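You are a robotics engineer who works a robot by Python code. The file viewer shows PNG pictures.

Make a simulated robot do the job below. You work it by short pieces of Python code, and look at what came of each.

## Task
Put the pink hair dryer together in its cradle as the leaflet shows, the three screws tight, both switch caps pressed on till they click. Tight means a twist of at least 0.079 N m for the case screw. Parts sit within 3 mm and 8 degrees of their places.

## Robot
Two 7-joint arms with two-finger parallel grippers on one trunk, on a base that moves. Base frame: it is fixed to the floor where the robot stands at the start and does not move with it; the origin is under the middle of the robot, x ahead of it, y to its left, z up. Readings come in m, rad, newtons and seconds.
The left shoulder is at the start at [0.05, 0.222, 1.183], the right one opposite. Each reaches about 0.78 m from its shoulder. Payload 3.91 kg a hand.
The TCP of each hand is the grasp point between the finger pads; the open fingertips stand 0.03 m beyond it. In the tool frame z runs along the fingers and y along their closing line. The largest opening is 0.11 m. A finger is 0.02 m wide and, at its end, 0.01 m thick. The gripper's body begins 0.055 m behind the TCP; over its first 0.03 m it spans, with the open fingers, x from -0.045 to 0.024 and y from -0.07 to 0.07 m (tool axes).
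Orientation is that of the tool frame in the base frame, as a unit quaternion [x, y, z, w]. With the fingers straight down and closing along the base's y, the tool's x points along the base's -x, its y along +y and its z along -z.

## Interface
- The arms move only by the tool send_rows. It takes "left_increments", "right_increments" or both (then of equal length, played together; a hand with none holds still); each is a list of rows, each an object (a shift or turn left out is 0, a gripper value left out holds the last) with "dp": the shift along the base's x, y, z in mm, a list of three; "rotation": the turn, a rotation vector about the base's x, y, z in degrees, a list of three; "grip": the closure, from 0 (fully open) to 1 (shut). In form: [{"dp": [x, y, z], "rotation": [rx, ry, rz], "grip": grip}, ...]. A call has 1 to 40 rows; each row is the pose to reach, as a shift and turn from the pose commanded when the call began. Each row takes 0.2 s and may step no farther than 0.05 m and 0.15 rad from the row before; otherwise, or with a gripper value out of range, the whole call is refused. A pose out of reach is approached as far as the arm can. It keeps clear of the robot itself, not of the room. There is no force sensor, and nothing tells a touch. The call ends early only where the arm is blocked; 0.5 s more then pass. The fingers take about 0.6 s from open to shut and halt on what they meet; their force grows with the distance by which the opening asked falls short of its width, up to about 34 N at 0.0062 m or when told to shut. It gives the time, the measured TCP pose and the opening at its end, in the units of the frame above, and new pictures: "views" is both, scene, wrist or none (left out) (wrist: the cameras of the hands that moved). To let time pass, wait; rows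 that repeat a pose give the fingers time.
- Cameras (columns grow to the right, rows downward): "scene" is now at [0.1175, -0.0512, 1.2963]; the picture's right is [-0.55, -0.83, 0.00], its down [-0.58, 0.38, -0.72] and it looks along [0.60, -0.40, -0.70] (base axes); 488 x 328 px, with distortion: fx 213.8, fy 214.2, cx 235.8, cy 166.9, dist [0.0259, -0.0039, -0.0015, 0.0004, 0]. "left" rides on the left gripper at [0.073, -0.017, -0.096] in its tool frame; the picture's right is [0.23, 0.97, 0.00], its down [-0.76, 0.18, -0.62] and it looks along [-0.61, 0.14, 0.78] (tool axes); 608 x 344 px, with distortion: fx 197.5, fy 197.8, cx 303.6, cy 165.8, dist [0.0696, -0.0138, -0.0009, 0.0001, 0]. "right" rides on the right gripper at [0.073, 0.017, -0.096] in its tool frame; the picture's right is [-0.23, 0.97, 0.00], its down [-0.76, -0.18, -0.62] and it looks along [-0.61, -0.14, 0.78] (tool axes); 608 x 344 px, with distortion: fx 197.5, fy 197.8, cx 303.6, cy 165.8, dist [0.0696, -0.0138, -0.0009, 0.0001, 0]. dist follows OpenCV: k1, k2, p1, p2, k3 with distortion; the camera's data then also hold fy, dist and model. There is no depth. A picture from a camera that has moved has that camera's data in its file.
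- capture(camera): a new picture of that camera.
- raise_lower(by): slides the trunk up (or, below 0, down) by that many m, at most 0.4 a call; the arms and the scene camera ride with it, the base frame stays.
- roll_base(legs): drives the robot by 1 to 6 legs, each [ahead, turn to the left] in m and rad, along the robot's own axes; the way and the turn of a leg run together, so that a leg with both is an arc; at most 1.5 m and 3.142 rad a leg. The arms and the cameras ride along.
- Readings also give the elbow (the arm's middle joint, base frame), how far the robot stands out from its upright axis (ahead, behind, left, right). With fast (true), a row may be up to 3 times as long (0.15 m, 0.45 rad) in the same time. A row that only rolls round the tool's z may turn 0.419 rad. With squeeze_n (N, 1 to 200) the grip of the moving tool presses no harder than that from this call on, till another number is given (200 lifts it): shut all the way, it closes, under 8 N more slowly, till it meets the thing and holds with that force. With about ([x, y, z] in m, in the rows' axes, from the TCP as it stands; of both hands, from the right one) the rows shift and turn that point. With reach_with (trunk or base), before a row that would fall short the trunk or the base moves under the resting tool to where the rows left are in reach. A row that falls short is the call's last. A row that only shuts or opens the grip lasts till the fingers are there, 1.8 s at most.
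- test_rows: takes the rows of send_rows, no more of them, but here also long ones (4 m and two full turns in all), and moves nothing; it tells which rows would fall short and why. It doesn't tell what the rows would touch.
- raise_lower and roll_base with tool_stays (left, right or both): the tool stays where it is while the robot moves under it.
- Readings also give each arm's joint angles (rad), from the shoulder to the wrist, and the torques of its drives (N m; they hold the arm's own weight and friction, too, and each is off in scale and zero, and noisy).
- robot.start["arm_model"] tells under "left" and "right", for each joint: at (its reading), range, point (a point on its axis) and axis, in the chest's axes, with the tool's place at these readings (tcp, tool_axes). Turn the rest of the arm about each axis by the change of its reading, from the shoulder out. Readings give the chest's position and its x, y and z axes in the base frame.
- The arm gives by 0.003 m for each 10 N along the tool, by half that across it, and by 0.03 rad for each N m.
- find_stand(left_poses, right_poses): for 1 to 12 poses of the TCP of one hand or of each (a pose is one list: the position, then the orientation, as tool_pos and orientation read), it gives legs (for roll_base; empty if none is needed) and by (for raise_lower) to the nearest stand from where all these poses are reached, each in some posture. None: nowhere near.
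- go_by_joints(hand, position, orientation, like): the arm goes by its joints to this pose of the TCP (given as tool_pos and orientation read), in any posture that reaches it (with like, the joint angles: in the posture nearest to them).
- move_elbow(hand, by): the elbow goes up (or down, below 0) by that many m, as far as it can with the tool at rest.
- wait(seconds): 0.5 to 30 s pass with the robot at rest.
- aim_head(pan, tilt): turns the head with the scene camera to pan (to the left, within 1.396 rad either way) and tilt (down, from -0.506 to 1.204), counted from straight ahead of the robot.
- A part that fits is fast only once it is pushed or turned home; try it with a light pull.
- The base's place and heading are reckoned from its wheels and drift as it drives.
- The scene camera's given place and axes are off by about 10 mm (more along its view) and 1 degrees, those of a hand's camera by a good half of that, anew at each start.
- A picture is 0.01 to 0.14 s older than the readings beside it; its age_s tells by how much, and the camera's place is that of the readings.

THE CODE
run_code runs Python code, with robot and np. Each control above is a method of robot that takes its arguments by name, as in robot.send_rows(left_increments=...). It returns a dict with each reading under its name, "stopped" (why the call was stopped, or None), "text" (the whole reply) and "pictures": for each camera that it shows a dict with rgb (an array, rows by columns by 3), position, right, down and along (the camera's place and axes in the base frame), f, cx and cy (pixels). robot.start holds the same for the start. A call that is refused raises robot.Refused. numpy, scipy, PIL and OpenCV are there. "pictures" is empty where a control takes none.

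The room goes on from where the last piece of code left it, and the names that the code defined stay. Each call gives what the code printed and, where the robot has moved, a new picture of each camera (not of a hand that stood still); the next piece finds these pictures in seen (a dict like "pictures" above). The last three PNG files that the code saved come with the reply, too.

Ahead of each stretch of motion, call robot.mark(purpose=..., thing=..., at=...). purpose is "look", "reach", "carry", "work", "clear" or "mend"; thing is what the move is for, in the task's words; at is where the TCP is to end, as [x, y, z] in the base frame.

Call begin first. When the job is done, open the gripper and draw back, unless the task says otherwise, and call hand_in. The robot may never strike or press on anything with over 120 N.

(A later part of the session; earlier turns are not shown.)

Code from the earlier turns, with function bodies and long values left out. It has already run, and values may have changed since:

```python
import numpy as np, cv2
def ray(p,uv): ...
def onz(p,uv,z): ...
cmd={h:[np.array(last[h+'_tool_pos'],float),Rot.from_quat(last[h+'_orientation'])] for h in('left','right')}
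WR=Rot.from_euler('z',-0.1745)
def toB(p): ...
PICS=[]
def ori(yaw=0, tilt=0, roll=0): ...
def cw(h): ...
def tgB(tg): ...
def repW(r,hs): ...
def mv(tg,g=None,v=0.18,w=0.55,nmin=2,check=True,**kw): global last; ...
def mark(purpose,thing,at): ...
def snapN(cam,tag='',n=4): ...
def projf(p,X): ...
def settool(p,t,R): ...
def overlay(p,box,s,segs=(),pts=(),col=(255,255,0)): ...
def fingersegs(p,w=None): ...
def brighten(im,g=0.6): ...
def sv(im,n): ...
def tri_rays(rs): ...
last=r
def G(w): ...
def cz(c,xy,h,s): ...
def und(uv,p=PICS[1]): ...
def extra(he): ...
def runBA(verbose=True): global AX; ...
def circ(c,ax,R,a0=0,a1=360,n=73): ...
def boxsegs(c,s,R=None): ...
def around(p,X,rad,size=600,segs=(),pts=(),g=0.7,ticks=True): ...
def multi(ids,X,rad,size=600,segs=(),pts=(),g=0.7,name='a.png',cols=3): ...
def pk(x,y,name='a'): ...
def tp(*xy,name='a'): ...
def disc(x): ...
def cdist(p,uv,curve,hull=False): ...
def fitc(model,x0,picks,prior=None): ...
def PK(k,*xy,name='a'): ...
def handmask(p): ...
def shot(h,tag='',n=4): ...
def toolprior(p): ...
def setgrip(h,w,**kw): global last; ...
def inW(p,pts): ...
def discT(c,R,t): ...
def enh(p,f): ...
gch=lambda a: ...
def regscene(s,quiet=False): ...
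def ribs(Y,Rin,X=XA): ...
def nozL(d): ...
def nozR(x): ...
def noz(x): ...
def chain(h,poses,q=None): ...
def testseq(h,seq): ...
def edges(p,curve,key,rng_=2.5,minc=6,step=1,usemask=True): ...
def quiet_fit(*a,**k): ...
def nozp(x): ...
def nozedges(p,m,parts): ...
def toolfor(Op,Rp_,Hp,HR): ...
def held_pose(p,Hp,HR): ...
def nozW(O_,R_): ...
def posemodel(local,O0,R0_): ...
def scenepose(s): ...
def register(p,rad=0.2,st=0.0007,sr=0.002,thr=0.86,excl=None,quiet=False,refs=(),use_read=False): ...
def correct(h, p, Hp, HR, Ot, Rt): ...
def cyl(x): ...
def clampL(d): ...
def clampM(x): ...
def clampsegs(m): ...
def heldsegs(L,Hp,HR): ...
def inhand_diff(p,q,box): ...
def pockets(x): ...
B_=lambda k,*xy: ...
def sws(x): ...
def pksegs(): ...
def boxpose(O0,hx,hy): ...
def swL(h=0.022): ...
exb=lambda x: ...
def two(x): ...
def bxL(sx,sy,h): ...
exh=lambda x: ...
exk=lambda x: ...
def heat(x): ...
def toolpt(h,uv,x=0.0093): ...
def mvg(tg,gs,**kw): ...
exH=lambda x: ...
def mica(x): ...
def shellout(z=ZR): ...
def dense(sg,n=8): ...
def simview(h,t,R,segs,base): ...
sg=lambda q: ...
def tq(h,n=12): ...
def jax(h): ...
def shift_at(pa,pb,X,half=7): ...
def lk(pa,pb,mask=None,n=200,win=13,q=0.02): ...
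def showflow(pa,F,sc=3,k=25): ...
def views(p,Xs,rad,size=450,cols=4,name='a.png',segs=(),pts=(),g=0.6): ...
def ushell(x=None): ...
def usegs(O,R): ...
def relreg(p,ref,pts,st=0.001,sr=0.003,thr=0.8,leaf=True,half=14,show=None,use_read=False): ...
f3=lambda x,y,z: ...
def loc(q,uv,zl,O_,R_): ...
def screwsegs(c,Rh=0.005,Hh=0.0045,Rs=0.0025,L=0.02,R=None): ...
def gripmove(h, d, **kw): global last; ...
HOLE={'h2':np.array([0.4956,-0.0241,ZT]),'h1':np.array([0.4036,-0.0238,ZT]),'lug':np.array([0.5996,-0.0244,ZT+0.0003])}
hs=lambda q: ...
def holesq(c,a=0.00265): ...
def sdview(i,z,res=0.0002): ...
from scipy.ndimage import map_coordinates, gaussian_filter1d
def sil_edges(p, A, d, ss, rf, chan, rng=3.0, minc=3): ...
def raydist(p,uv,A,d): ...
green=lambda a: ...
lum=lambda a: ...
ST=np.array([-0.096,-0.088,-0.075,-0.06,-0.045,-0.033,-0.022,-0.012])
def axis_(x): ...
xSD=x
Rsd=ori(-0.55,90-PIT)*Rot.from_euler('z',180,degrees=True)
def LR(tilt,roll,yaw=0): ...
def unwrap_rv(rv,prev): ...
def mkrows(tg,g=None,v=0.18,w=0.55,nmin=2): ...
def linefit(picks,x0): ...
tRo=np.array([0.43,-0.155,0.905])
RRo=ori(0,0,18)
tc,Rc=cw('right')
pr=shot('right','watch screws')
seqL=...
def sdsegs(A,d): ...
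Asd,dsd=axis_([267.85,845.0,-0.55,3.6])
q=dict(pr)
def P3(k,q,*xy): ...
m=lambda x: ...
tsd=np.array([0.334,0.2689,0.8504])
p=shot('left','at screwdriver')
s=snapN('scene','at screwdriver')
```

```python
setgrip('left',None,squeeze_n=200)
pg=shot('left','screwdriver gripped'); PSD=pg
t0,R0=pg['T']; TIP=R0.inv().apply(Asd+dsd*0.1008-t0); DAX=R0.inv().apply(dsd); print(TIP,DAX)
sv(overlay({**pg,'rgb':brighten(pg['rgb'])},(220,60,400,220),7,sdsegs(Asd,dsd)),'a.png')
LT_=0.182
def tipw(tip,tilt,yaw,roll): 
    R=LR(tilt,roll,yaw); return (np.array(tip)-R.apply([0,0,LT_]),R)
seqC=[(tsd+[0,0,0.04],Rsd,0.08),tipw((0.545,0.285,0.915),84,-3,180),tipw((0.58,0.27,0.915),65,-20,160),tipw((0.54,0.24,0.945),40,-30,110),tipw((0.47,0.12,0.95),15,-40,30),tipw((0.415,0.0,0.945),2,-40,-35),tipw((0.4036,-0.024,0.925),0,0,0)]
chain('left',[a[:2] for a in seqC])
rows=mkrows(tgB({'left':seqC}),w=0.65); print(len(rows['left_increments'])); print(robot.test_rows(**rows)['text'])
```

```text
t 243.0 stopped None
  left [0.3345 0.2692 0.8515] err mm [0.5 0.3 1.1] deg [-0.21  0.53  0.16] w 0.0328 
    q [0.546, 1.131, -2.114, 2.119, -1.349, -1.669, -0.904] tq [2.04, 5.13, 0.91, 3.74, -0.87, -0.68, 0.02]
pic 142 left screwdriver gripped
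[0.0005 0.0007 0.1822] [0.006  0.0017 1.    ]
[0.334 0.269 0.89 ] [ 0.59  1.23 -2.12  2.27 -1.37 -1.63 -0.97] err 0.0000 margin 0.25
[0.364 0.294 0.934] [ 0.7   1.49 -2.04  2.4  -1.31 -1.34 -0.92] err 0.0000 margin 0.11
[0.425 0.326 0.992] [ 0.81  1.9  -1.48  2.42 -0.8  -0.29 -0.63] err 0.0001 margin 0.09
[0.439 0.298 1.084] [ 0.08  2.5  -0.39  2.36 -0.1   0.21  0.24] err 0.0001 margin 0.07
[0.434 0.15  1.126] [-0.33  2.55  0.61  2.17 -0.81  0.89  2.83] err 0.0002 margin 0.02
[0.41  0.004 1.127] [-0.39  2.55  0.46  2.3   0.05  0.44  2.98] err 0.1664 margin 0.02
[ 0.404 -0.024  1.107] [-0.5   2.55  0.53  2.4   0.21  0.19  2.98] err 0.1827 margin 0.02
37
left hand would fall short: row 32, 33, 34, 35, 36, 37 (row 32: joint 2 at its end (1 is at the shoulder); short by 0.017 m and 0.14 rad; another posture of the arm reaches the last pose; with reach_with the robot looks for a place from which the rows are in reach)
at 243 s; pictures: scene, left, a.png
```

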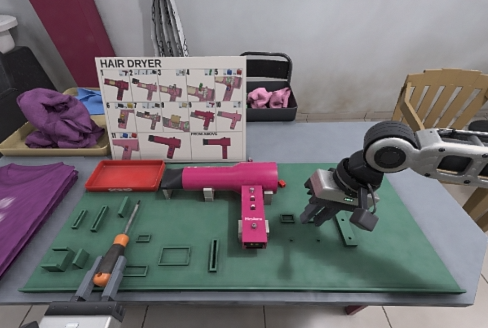

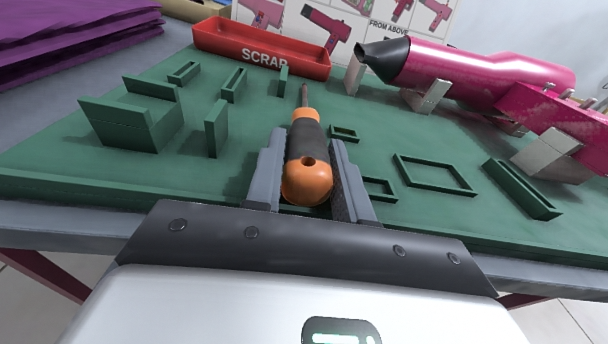

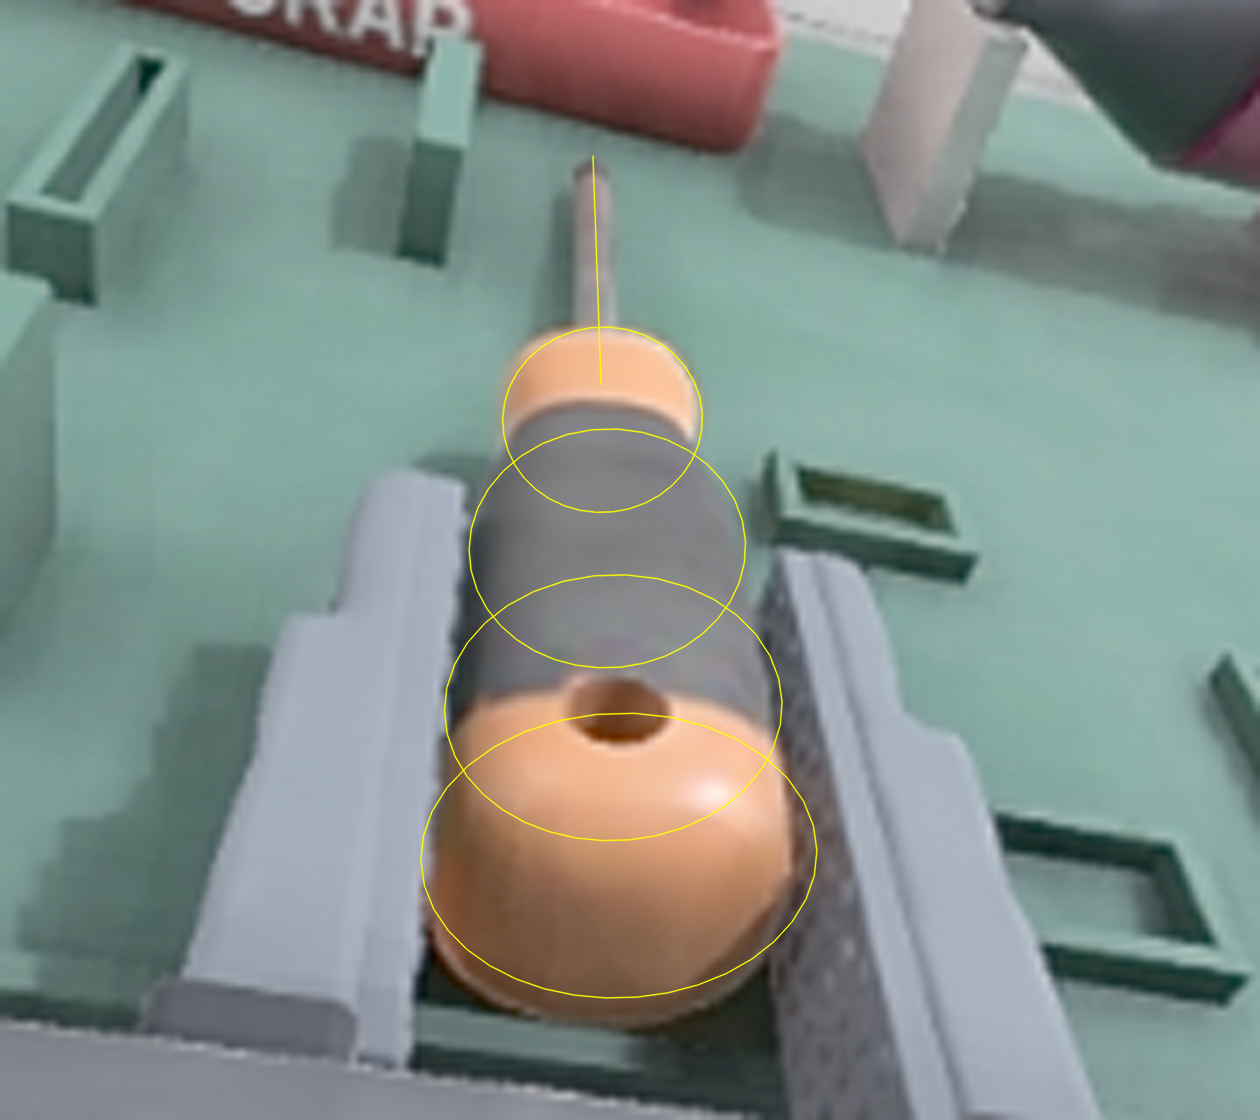

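```python
seqC=[(tsd+[0,0,0.04],Rsd,0.08),tipw((0.57,0.285,0.905),83,0,180),tipw((0.655,0.29,0.897),66,0,170),tipw((0.655,0.28,0.897),46,0,135),tipw((0.57,0.24,0.94),20,0,80),tipw((0.46,0.09,0.947),5,0,25),tipw((0.4036,-0.024,0.935),0,0,0),tipw((0.4036,-0.024,0.92),0,0,0)+(0.05,)]
q_=chain('left',[a[:2] for a in seqC])
rows=mkrows(tgB({'left':seqC}),w=0.65); print(len(rows['left_increments'])); print(robot.test_rows(**rows)['text'])
chain('left',[tipw((0.4953,-0.024,0.91),0,0,0),tipw((0.599,-0.024,0.91),0,0,0)],q_)
```

```text
[0.334 0.269 0.89 ] [ 0.59  1.23 -2.12  2.27 -1.37 -1.63 -0.97] err 0.0000 margin 0.25
[0.389 0.285 0.927] [ 0.76  1.39 -2.    2.39 -1.15 -1.38 -1.  ] err 0.0000 margin 0.13
[0.489 0.29  0.971] [ 1.13  1.44 -1.73  2.41 -0.22 -0.98 -1.25] err 0.0001 margin 0.11
[0.524 0.28  1.023] [ 1.4   1.32 -1.49  2.29  0.77 -1.13 -1.2 ] err 0.0000 margin 0.22
[0.508 0.24  1.111] [ 1.68  1.02 -1.31  2.03  1.48 -1.67 -0.42] err 0.0000 margin 0.34
[0.444 0.09  1.128] [ 1.84  0.56 -1.4   1.94  1.81 -1.76  0.97] err 0.0000 margin 0.25
[ 0.404 -0.024  1.117] [ 1.88  0.2  -1.46  1.79  1.9  -1.67  1.62] err 0.0000 margin 0.34
[ 0.404 -0.024  1.102] [ 1.85  0.2  -1.48  1.81  1.87 -1.64  1.63] err 0.0000 margin 0.36
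36
every row is in reach
[ 0.495 -0.024  1.092] [ 1.81  0.15 -1.54  1.46  1.8  -1.66  1.32] err 0.0000 margin 0.35
[ 0.599 -0.024  1.092] [ 1.78 -0.05 -1.58  0.84  1.75 -1.69  0.9 ] err 0.0001 margin 0.31
at 243 s; pictures: scene
```

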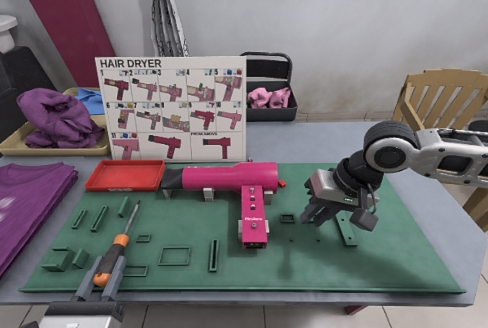

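```python
mark('carry','screwdriver',seqC[-1][0])
mv({'left':[(tsd+[0.004,0.002,0.04],Rsd,0.07)]})
p=shot('left','screwdriver lifted')
print(inhand_diff(p,pg,(292,150,322,172)),inhand_diff(p,pg,(292,110,320,128)))
hsd=lambda q:sdsegs(inW(q,TIP-DAX*0.1008),q['T'][1].apply(DAX))
sv(overlay({**p,'rgb':brighten(p['rgb'])},(220,60,400,220),7,hsd(p)),'a.png')
```

```text
t 244.4 stopped None
  left [0.3367 0.2722 0.8913] err mm [-1.3  1.3  0.9] deg [-0.11  0.22 -0.09] w 0.0328 
    q [0.583, 1.241, -2.101, 2.272, -1.367, -1.618, -0.969] tq [2.63, 5.76, 1.3, 4.31, -1.01, -0.85, 0.04]
pic 143 left screwdriver lifted
(array([-0.  ,  0.02], dtype=float32), 1.0) (array([-0.43,  0.26], dtype=float32), 0.97)
at 244 s; pictures: scene, left, a.png
```

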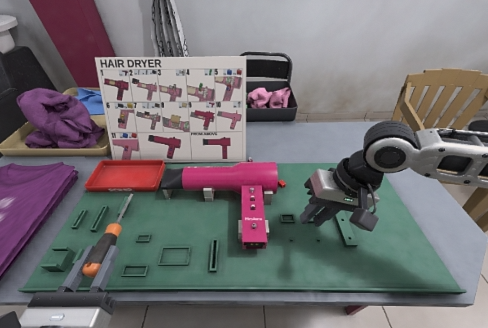

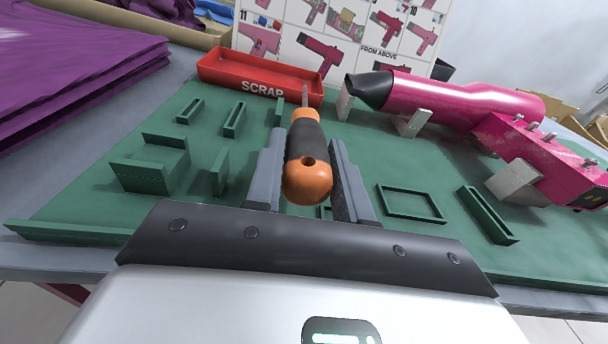

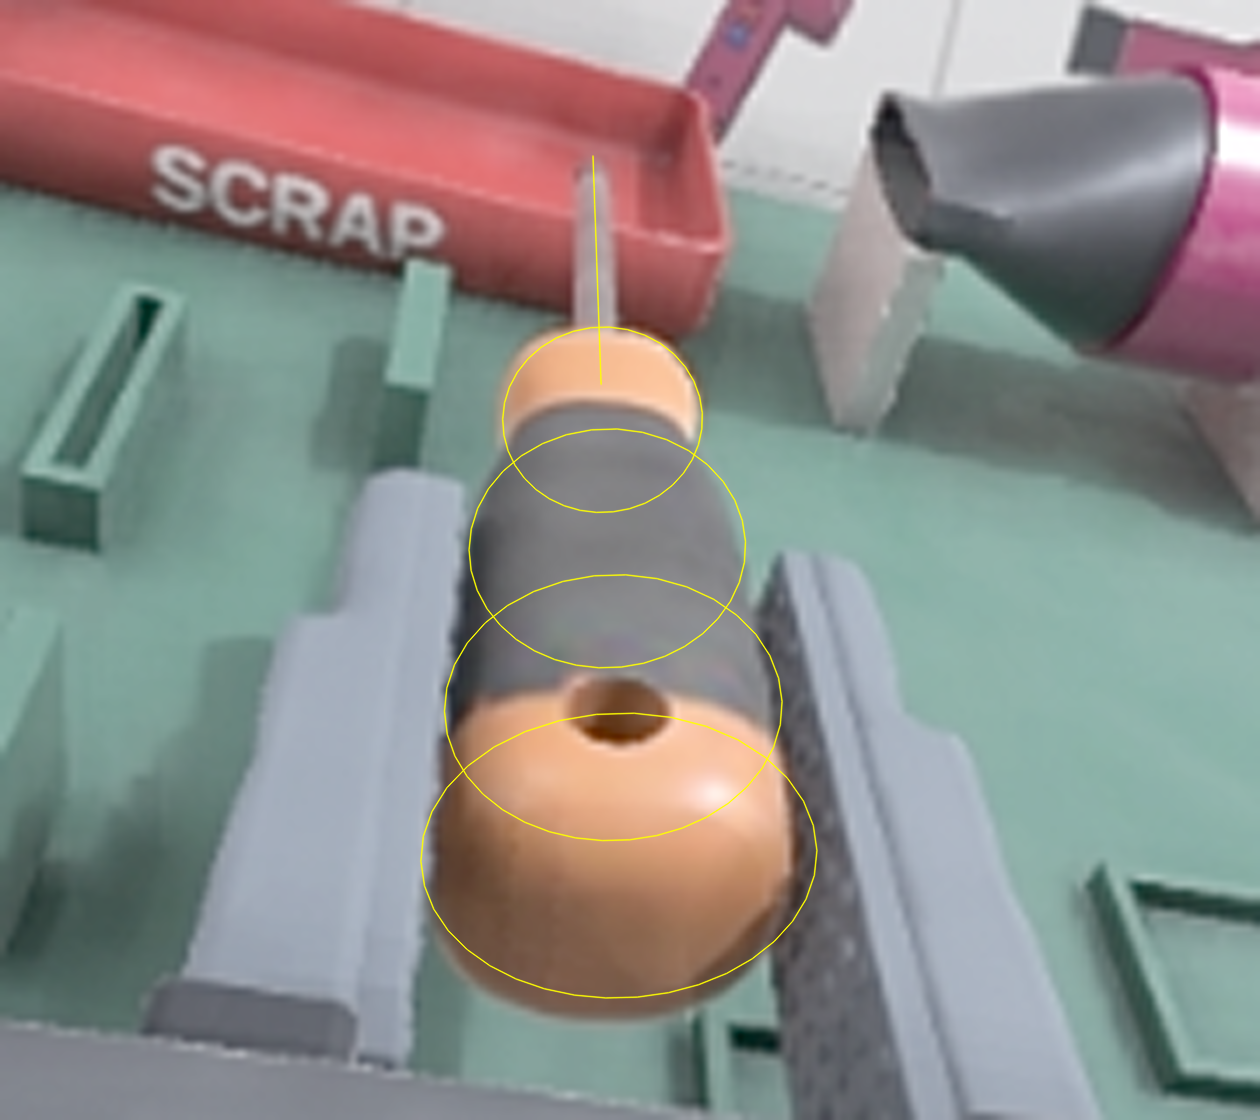

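```python
seqC2=[tipw((0.57,0.285,0.905),83,0,180),tipw((0.655,0.29,0.897),66,0,165),tipw((0.655,0.28,0.897),46,0,120),tipw((0.57,0.24,0.94),20,0,50),tipw((0.46,0.09,0.947),5,0,-15),tipw((0.4036,-0.024,0.936),0,0,-64),tipw((0.4036,-0.024,0.919),0,0,-66)+(0.05,)]
mv({'left':seqC2},w=0.68)
p=shot('left','driver over h1'); pr=shot('right','watch h1')
print(inhand_diff(p,pg,(292,150,322,172)))
sv(overlay({**p,'rgb':brighten(p['rgb'])},(240,40,380,160),9,[]),'a.png')
multi([pr['id']],(0.4036,-0.024,0.912),0.025,1000,name='b.png',segs=hsd(p)+screwsegs(HOLE['h1']+[-0.0002,0,0.0093],0.0046,0.0036,0.0022,L=0.0057))
```

```text
t 252.7 stopped None
  left [ 0.4016 -0.023   1.1015] err mm [-2.   1.   0.5] deg [-0.09 -0.07  0.05] w 0.0316 
    q [1.892, 0.204, -1.525, 1.819, 1.902, -1.6, 2.773] tq [9.59, 1.44, 5.27, -2.06, -0.01, -0.05, -0.02]
pic 144 left driver over h1
pic 145 right watch h1
(array([3.23, 0.69], dtype=float32), 0.66)
at 253 s; pictures: scene, left, a.png, b.png
```

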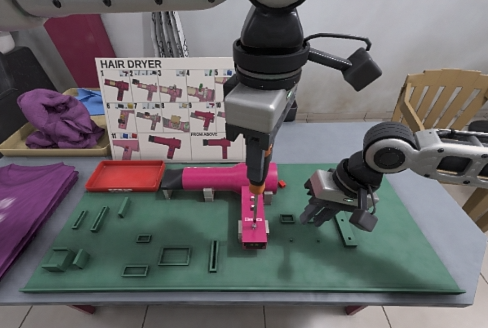

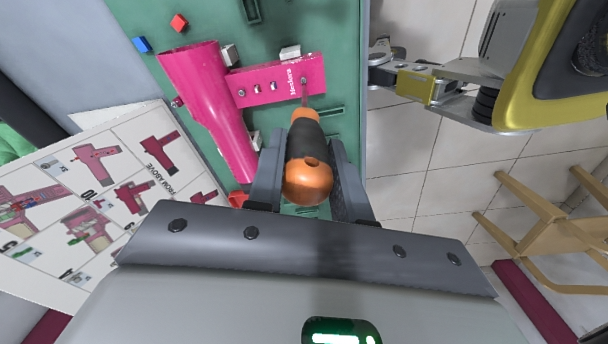

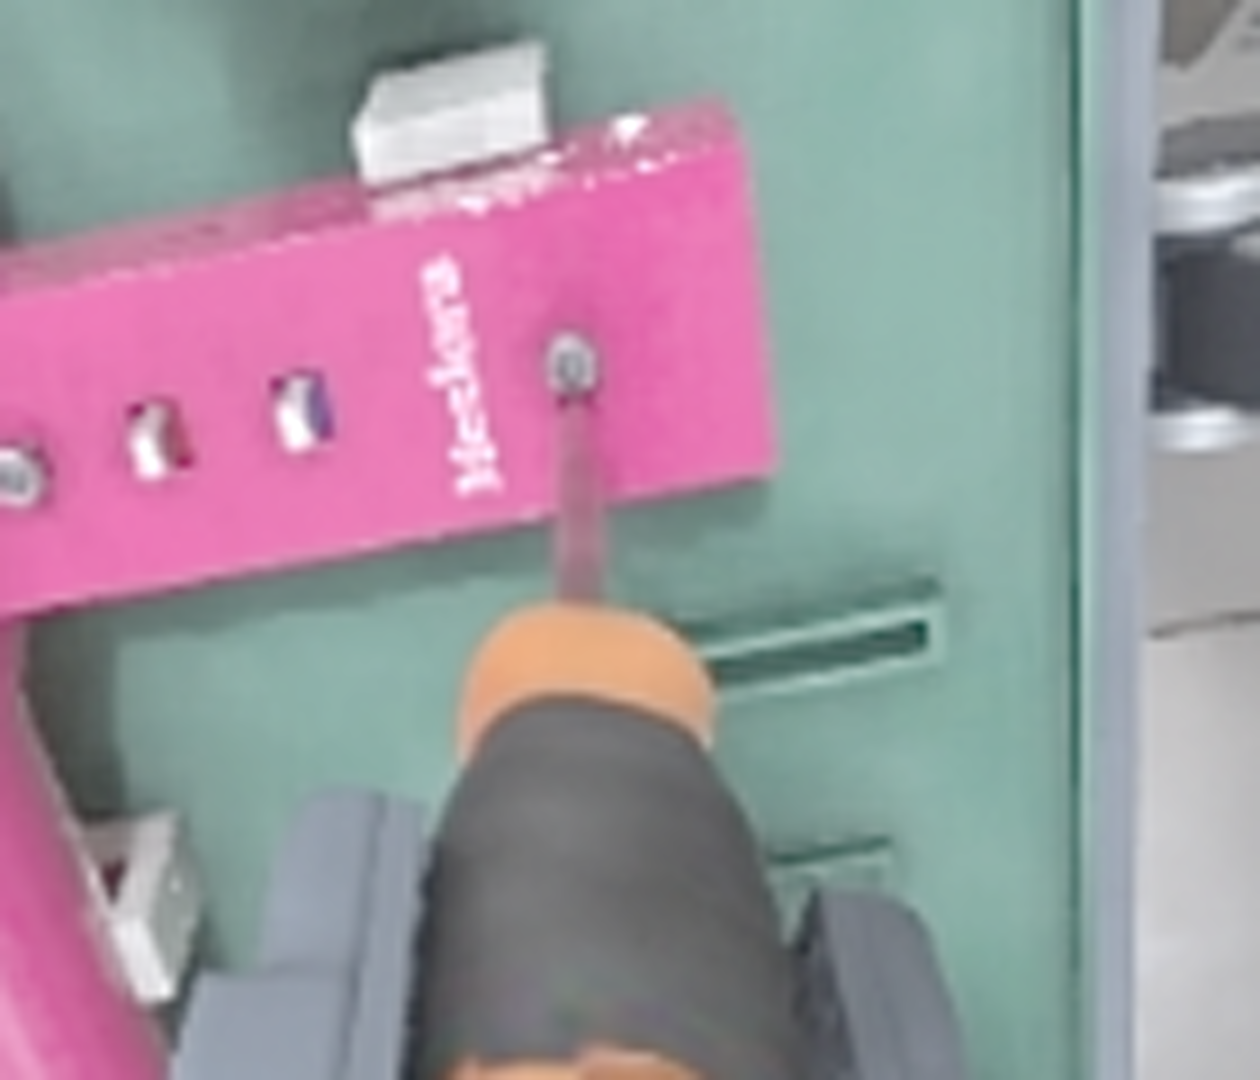

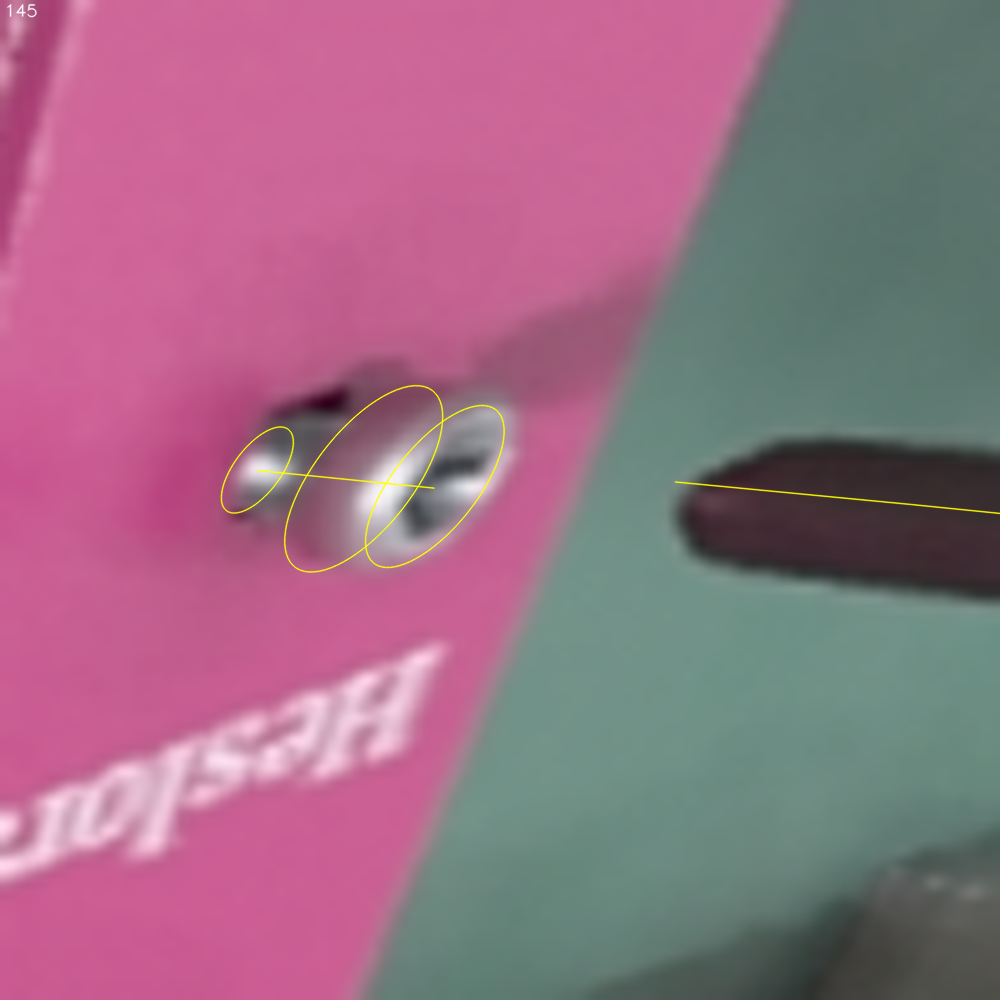

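```python
PR=pr
views([pr,pr,p,p],[HOLE['h1']+[0,0,0.009],inW(p,TIP),HOLE['h1']+[0,0,0.012],inW(p,TIP)-[0,0,-0.04]],0.009,900,2,name='a.png',g=0.7)
sv(overlay({**pr,'rgb':brighten(pr['rgb'])},(440,0,608,200),6,[]),'b.png')
```

```text
at 253 s; pictures: a.png, b.png
```

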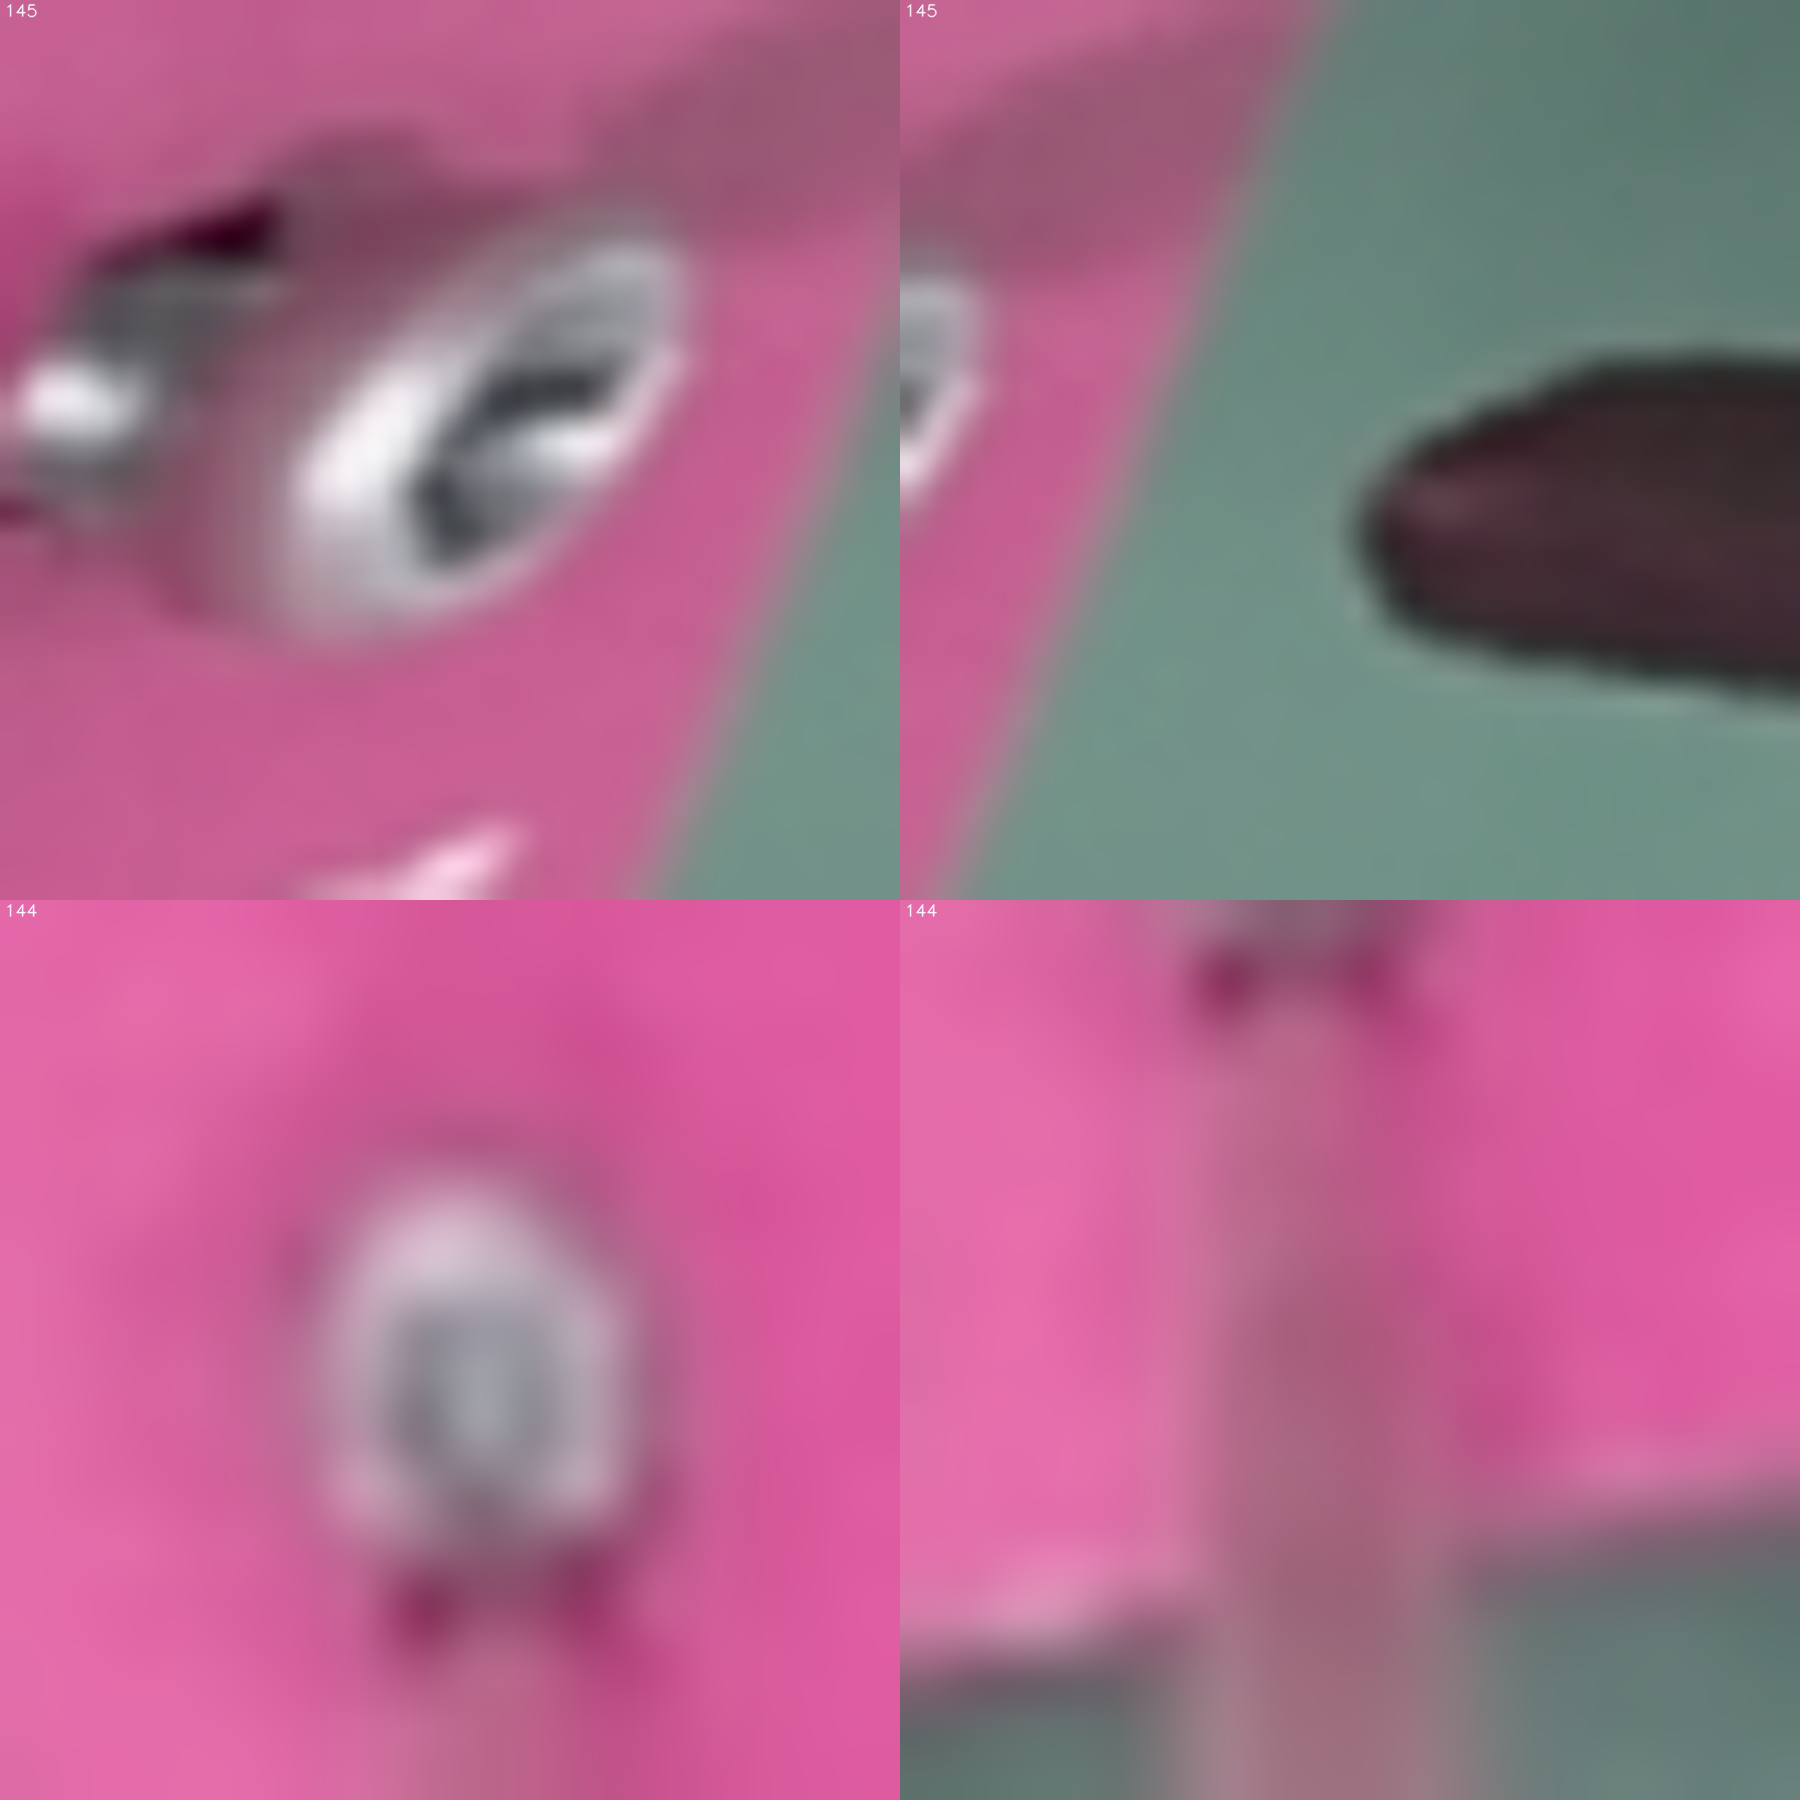

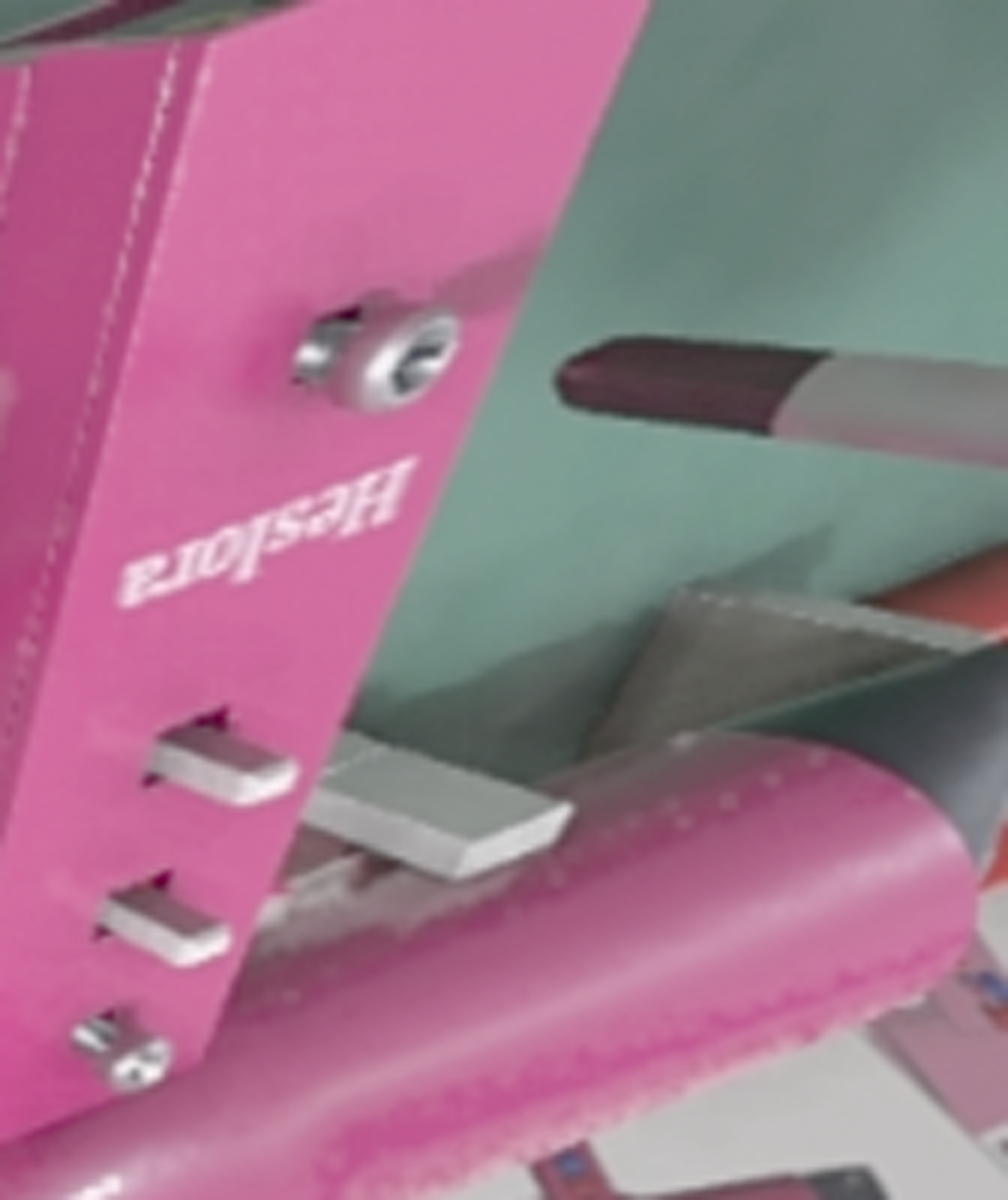

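```python
Hd=tp((520,425),(475,1385)); Tp=tp((1395,540),(490,1545))
print('head',Hd,'tip',Tp,'pred',inW(p,TIP),'pure axis',inW(p,np.array([0,0,0.1822])))
q_,uv=pk(1395,540); print('right ray at pred z',onz(q_,uv,inW(p,TIP)[2]), 'head at z=.9085',onz(*pk(520,425),0.9085))
print('left ray at pred z',onz(*pk(490,1545),inW(p,TIP)[2]),'head',onz(*pk(475,1385),0.9085))
# shaft centre line in the left picture -> tool y offset
for xy,s in [((500,1615),0.172),((1322,1740),0.11)]:
    o,d=ray(*pk(*xy)); ol=p['T'][1].inv().apply(o-p['T'][0]); dl=p['T'][1].inv().apply(d); print(np.round((ol+dl*(0-ol[0])/dl[0])*1e3,2))
```

```text
[403.4 -23.3 908.4] [[-0.4, 0.6], [0.2, 0.1]]
[403.7 -23.1 919.8] [[0.3, -0.4], [-0.1, -0.0]]
head [ 0.4034 -0.0233  0.9084] tip [ 0.4037 -0.0231  0.9198] pred [ 0.4019 -0.024   0.9189] pure axis [ 0.4028 -0.0238  0.9189]
right ray at pred z [ 0.4044 -0.0216  0.9189] head at z=.9085 [ 0.4031 -0.0233  0.9085]
left ray at pred z [ 0.4036 -0.0227  0.9189] head [ 0.4037 -0.0234  0.9085]
[  0.   -0.4 172.6]
[  0.    -0.37 119.84]
at 253 s; pictures: none, as the robot has not moved
```

```python
def dpose(c,z,yaw): return (np.array([c[0],c[1],z+LT_]),ori(yaw))
C1=np.array([0.4034,-0.0241]); 
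mark('work','case screw',dpose(C1,0.90,0)[0])
mv({'left':[dpose(C1,0.910,66)+(0.025,),dpose(C1,0.9045,66)+(0.012,)]})
def watch(X,rad=0.016,prev=None,size=800,segs=()):
    global pr
    pr=shot('right','watch'); settool(pr,*PR['T'])
    multi(([prev] if prev else [])+[pr['id']],X,rad,size,g=0.7,segs=segs); return pr['id']
i1=watch((0.4034,-0.0233,0.911),prev=145)
p=shot('left','driver in h1'); print(inhand_diff(p,PICS[144],(292,150,322,172)))
```

```text
t 254.1 stopped None
  left [ 0.4011 -0.0234  1.0885] err mm [-2.3  0.7  2. ] deg [0.   0.   0.46] w 0.0316 
    q [1.871, 0.204, -1.545, 1.831, 1.876, -1.58, 2.787] tq [9.01, 0.07, 3.56, -1.79, 0.1, -0.36, 0.05]
pic 146 right watch
pic 147 left driver in h1
(array([-0.02,  0.04], dtype=float32), 1.0)
at 254 s; pictures: scene, left, a.png
```

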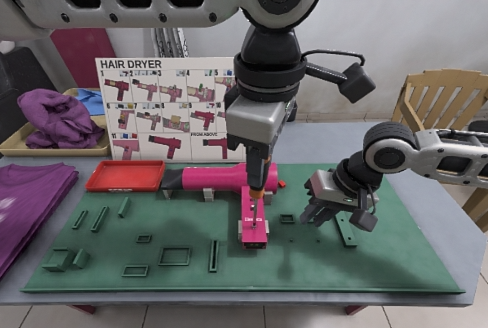

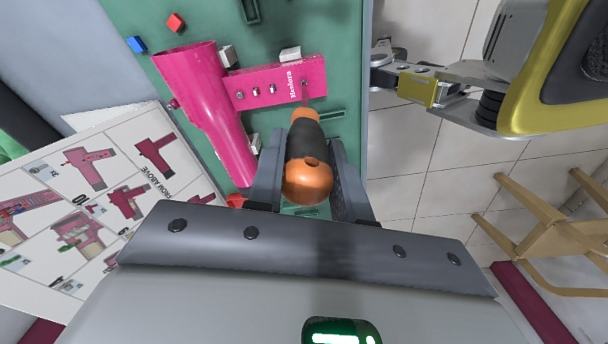

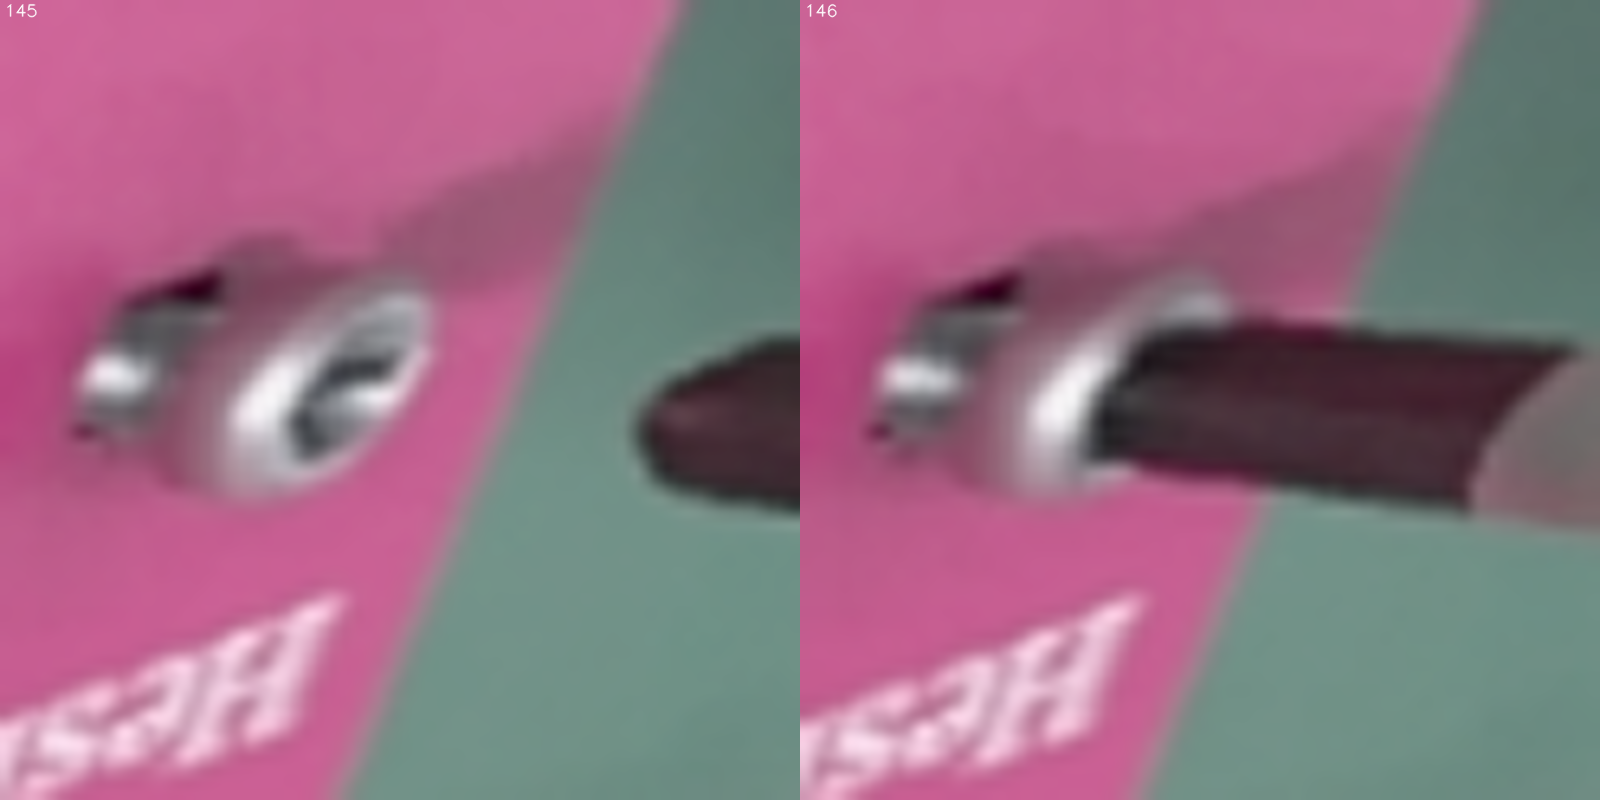

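```python
DRV={'yaw':66.0,'z':0.9045,'c':C1.copy()}
def easeT(n):
    k=np.arange(1,n+1); wgt=np.minimum(1,np.minimum(k,n+1-k)/1.6); return np.cumsum(wgt)/wgt.sum(),wgt.sum()
def seg_rows(yaw0,z0,c0,dyaw,dz,dc=(0,0),n=None,maxdeg=23.0):
    if n is None:
        n=2
        while easeT(n)[1]*maxdeg<abs(dyaw): n+=1
    return [(yaw0+dyaw*s,z0+dz*s,np.array(c0)+np.array(dc)*s) for s in easeT(n)[0]]
def drive(steps,test=False):
    # steps: [(dyaw,dz,{opts})]; one call
    global last
    y,z,c=DRV['yaw'],DRV['z'],DRV['c']; L=[]
    for st in steps:
        o=st[2] if len(st)>2 else {}
        L+=seg_rows(y,z,c,st[0],st[1],**o); y,z,c=L[-1]
    rows=[{'dp':(WR.apply([*(cc-DRV['c']),zz-DRV['z']])*1000).tolist(),'rotation':[0,0,float(yy-DRV['yaw'])]} for yy,zz,cc in L]
    t=robot.test_rows(left_increments=rows)['text']
    if test or 'short' in t: print(len(rows),t); return
    r=robot.send_rows(left_increments=rows); last=r
    DRV.update(yaw=y,z=z,c=c); t_,R_=dpose(c,z,y); cmd['left']=[toB(t_),WR*R_]; repW(r,('left',))
    if r['stopped'] or 'short' in r['text']: print(r['text'])
    return r
drive([(-324,-0.0008)])
i2=watch((0.4034,-0.0233,0.911),prev=i1)
p=shot('left','after stroke'); print(inhand_diff(p,PICS[144],(292,150,322,172)))
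```

```text
t 257.8 stopped None
  left [ 0.402  -0.0242  1.087 ] err mm [-1.4 -0.1  1.3] deg [ 0.1  -0.06 -0.22] w 0.0316 
    q [1.686, 0.182, -1.363, 1.831, 1.74, -1.763, -2.833] tq [9.22, -0.51, 3.83, -0.94, 0.51, -0.42, 0.01]
pic 148 right watch
pic 149 left after stroke
(array([0.55, 0.28], dtype=float32), 0.93)
at 258 s; pictures: scene, left, a.png
```

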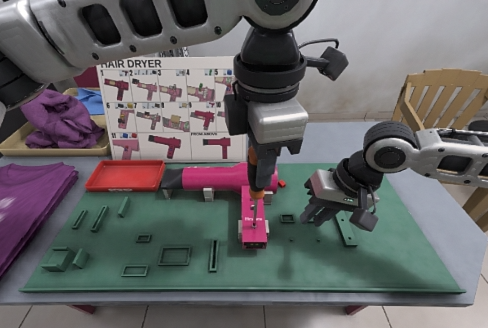

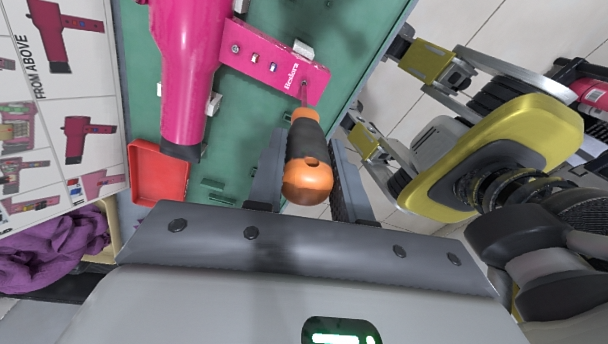

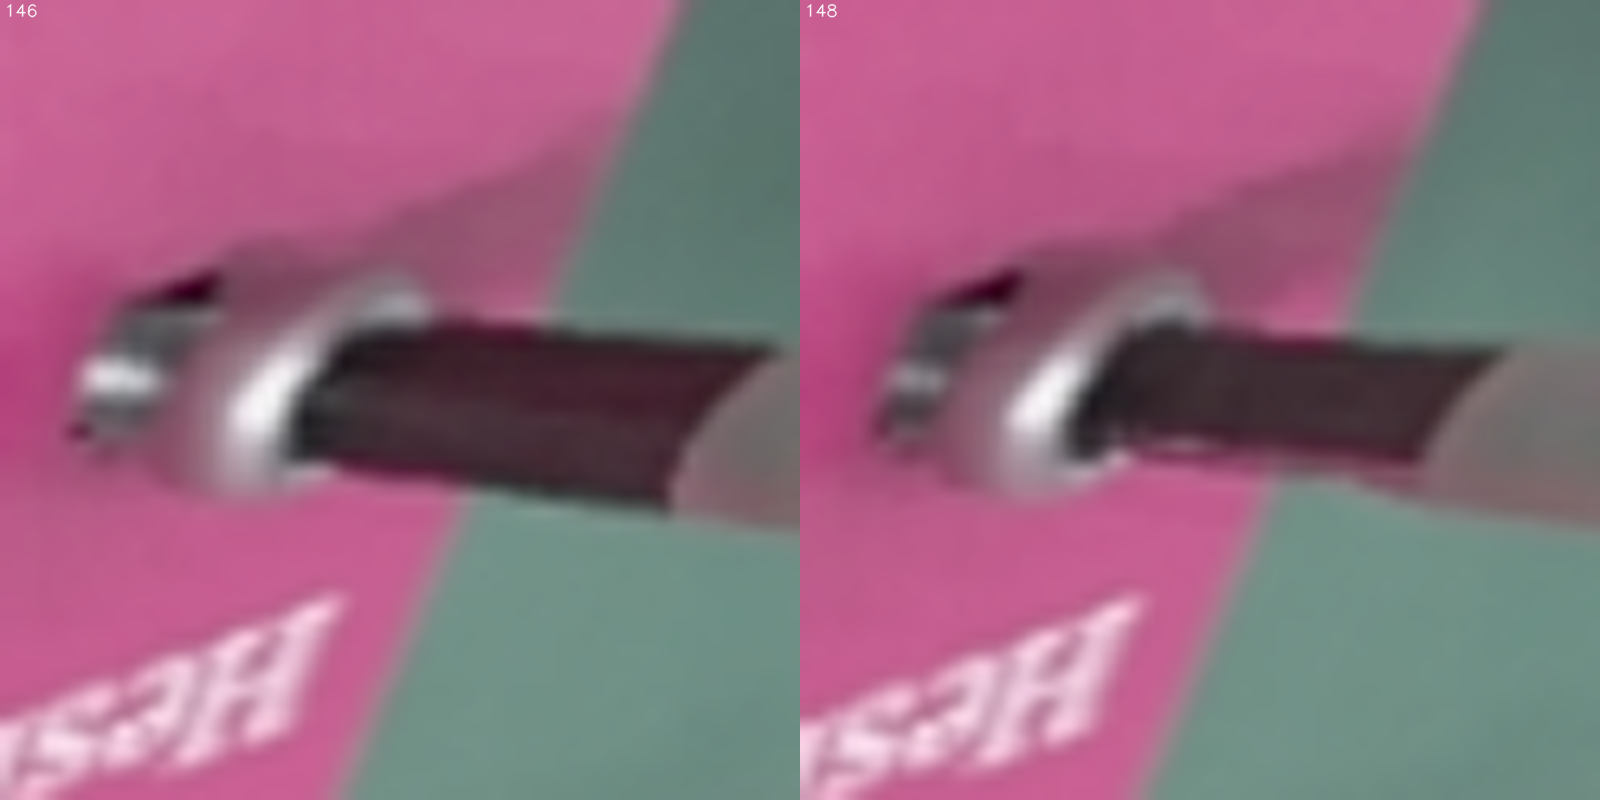

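```python
def headz(pa,pb,H,off=(-0.0,0,-0.0022),half=4):
    # sinking of the screw head between two pictures of the resting right camera (mm), from its bright rim
    u=projf(pa,np.array(H)+[0,-0.0035,-0.0012])[0]; v=projf(pa,np.array(H)+[0,-0.0035,-0.0002])[0]-u
    f=lambda a:cv2.GaussianBlur(a['rgb'][...,1].astype(np.float32),(0,0),0.5)
    A,B=f(pa),f(pb); g=np.mgrid[-half-2:half+3,-half:half+1].reshape(2,-1)
    T=map_coordinates(A,[u[1]+g[0],u[0]+g[1]],order=1); best=[]
    ds=np.arange(-7,2,0.02)
    for d in ds:
        w=projf(pa,np.array(H)+[0,-0.0035,-0.0012+d/1e3])[0]; best.append(np.corrcoef(T,map_coordinates(B,[w[1]+g[0],w[0]+g[1]],order=1))[0,1])
    return round(ds[np.argmax(best)],2),round(max(best),2)
H1=np.array([0.4034,-0.0233,0.9084])
print(headz(PICS[145],PICS[146],H1),headz(PICS[146],PICS[148],H1))
def cycle(deg=324,dz=-0.001,lift=0.005,extra=0.0):
    return drive([(0,lift,{'n':2}),(deg,0),(0,-lift+extra,{'n':3}),(-deg,dz)])
cycle(extra=-0.0003)
i3=watch((0.4034,-0.0233,0.911),prev=i2); print(headz(PICS[146],pr,H1))
```

```text
(np.float64(-0.28), np.float64(0.98)) (np.float64(-0.76), np.float64(0.99))
t 265.1 stopped None
  left [ 0.403  -0.0236  1.0863] err mm [-0.4  0.5  1.9] deg [ 0.13 -0.22 -0.06] w 0.0316 
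    q [1.693, 0.185, -1.374, 1.833, 1.744, -1.752, -2.831] tq [9.09, -0.4, 4.6, -1.1, 0.04, -0.16, 0.03]
pic 150 right watch
(np.float64(-1.82), np.float64(0.98))
at 265 s; pictures: scene, a.png
```

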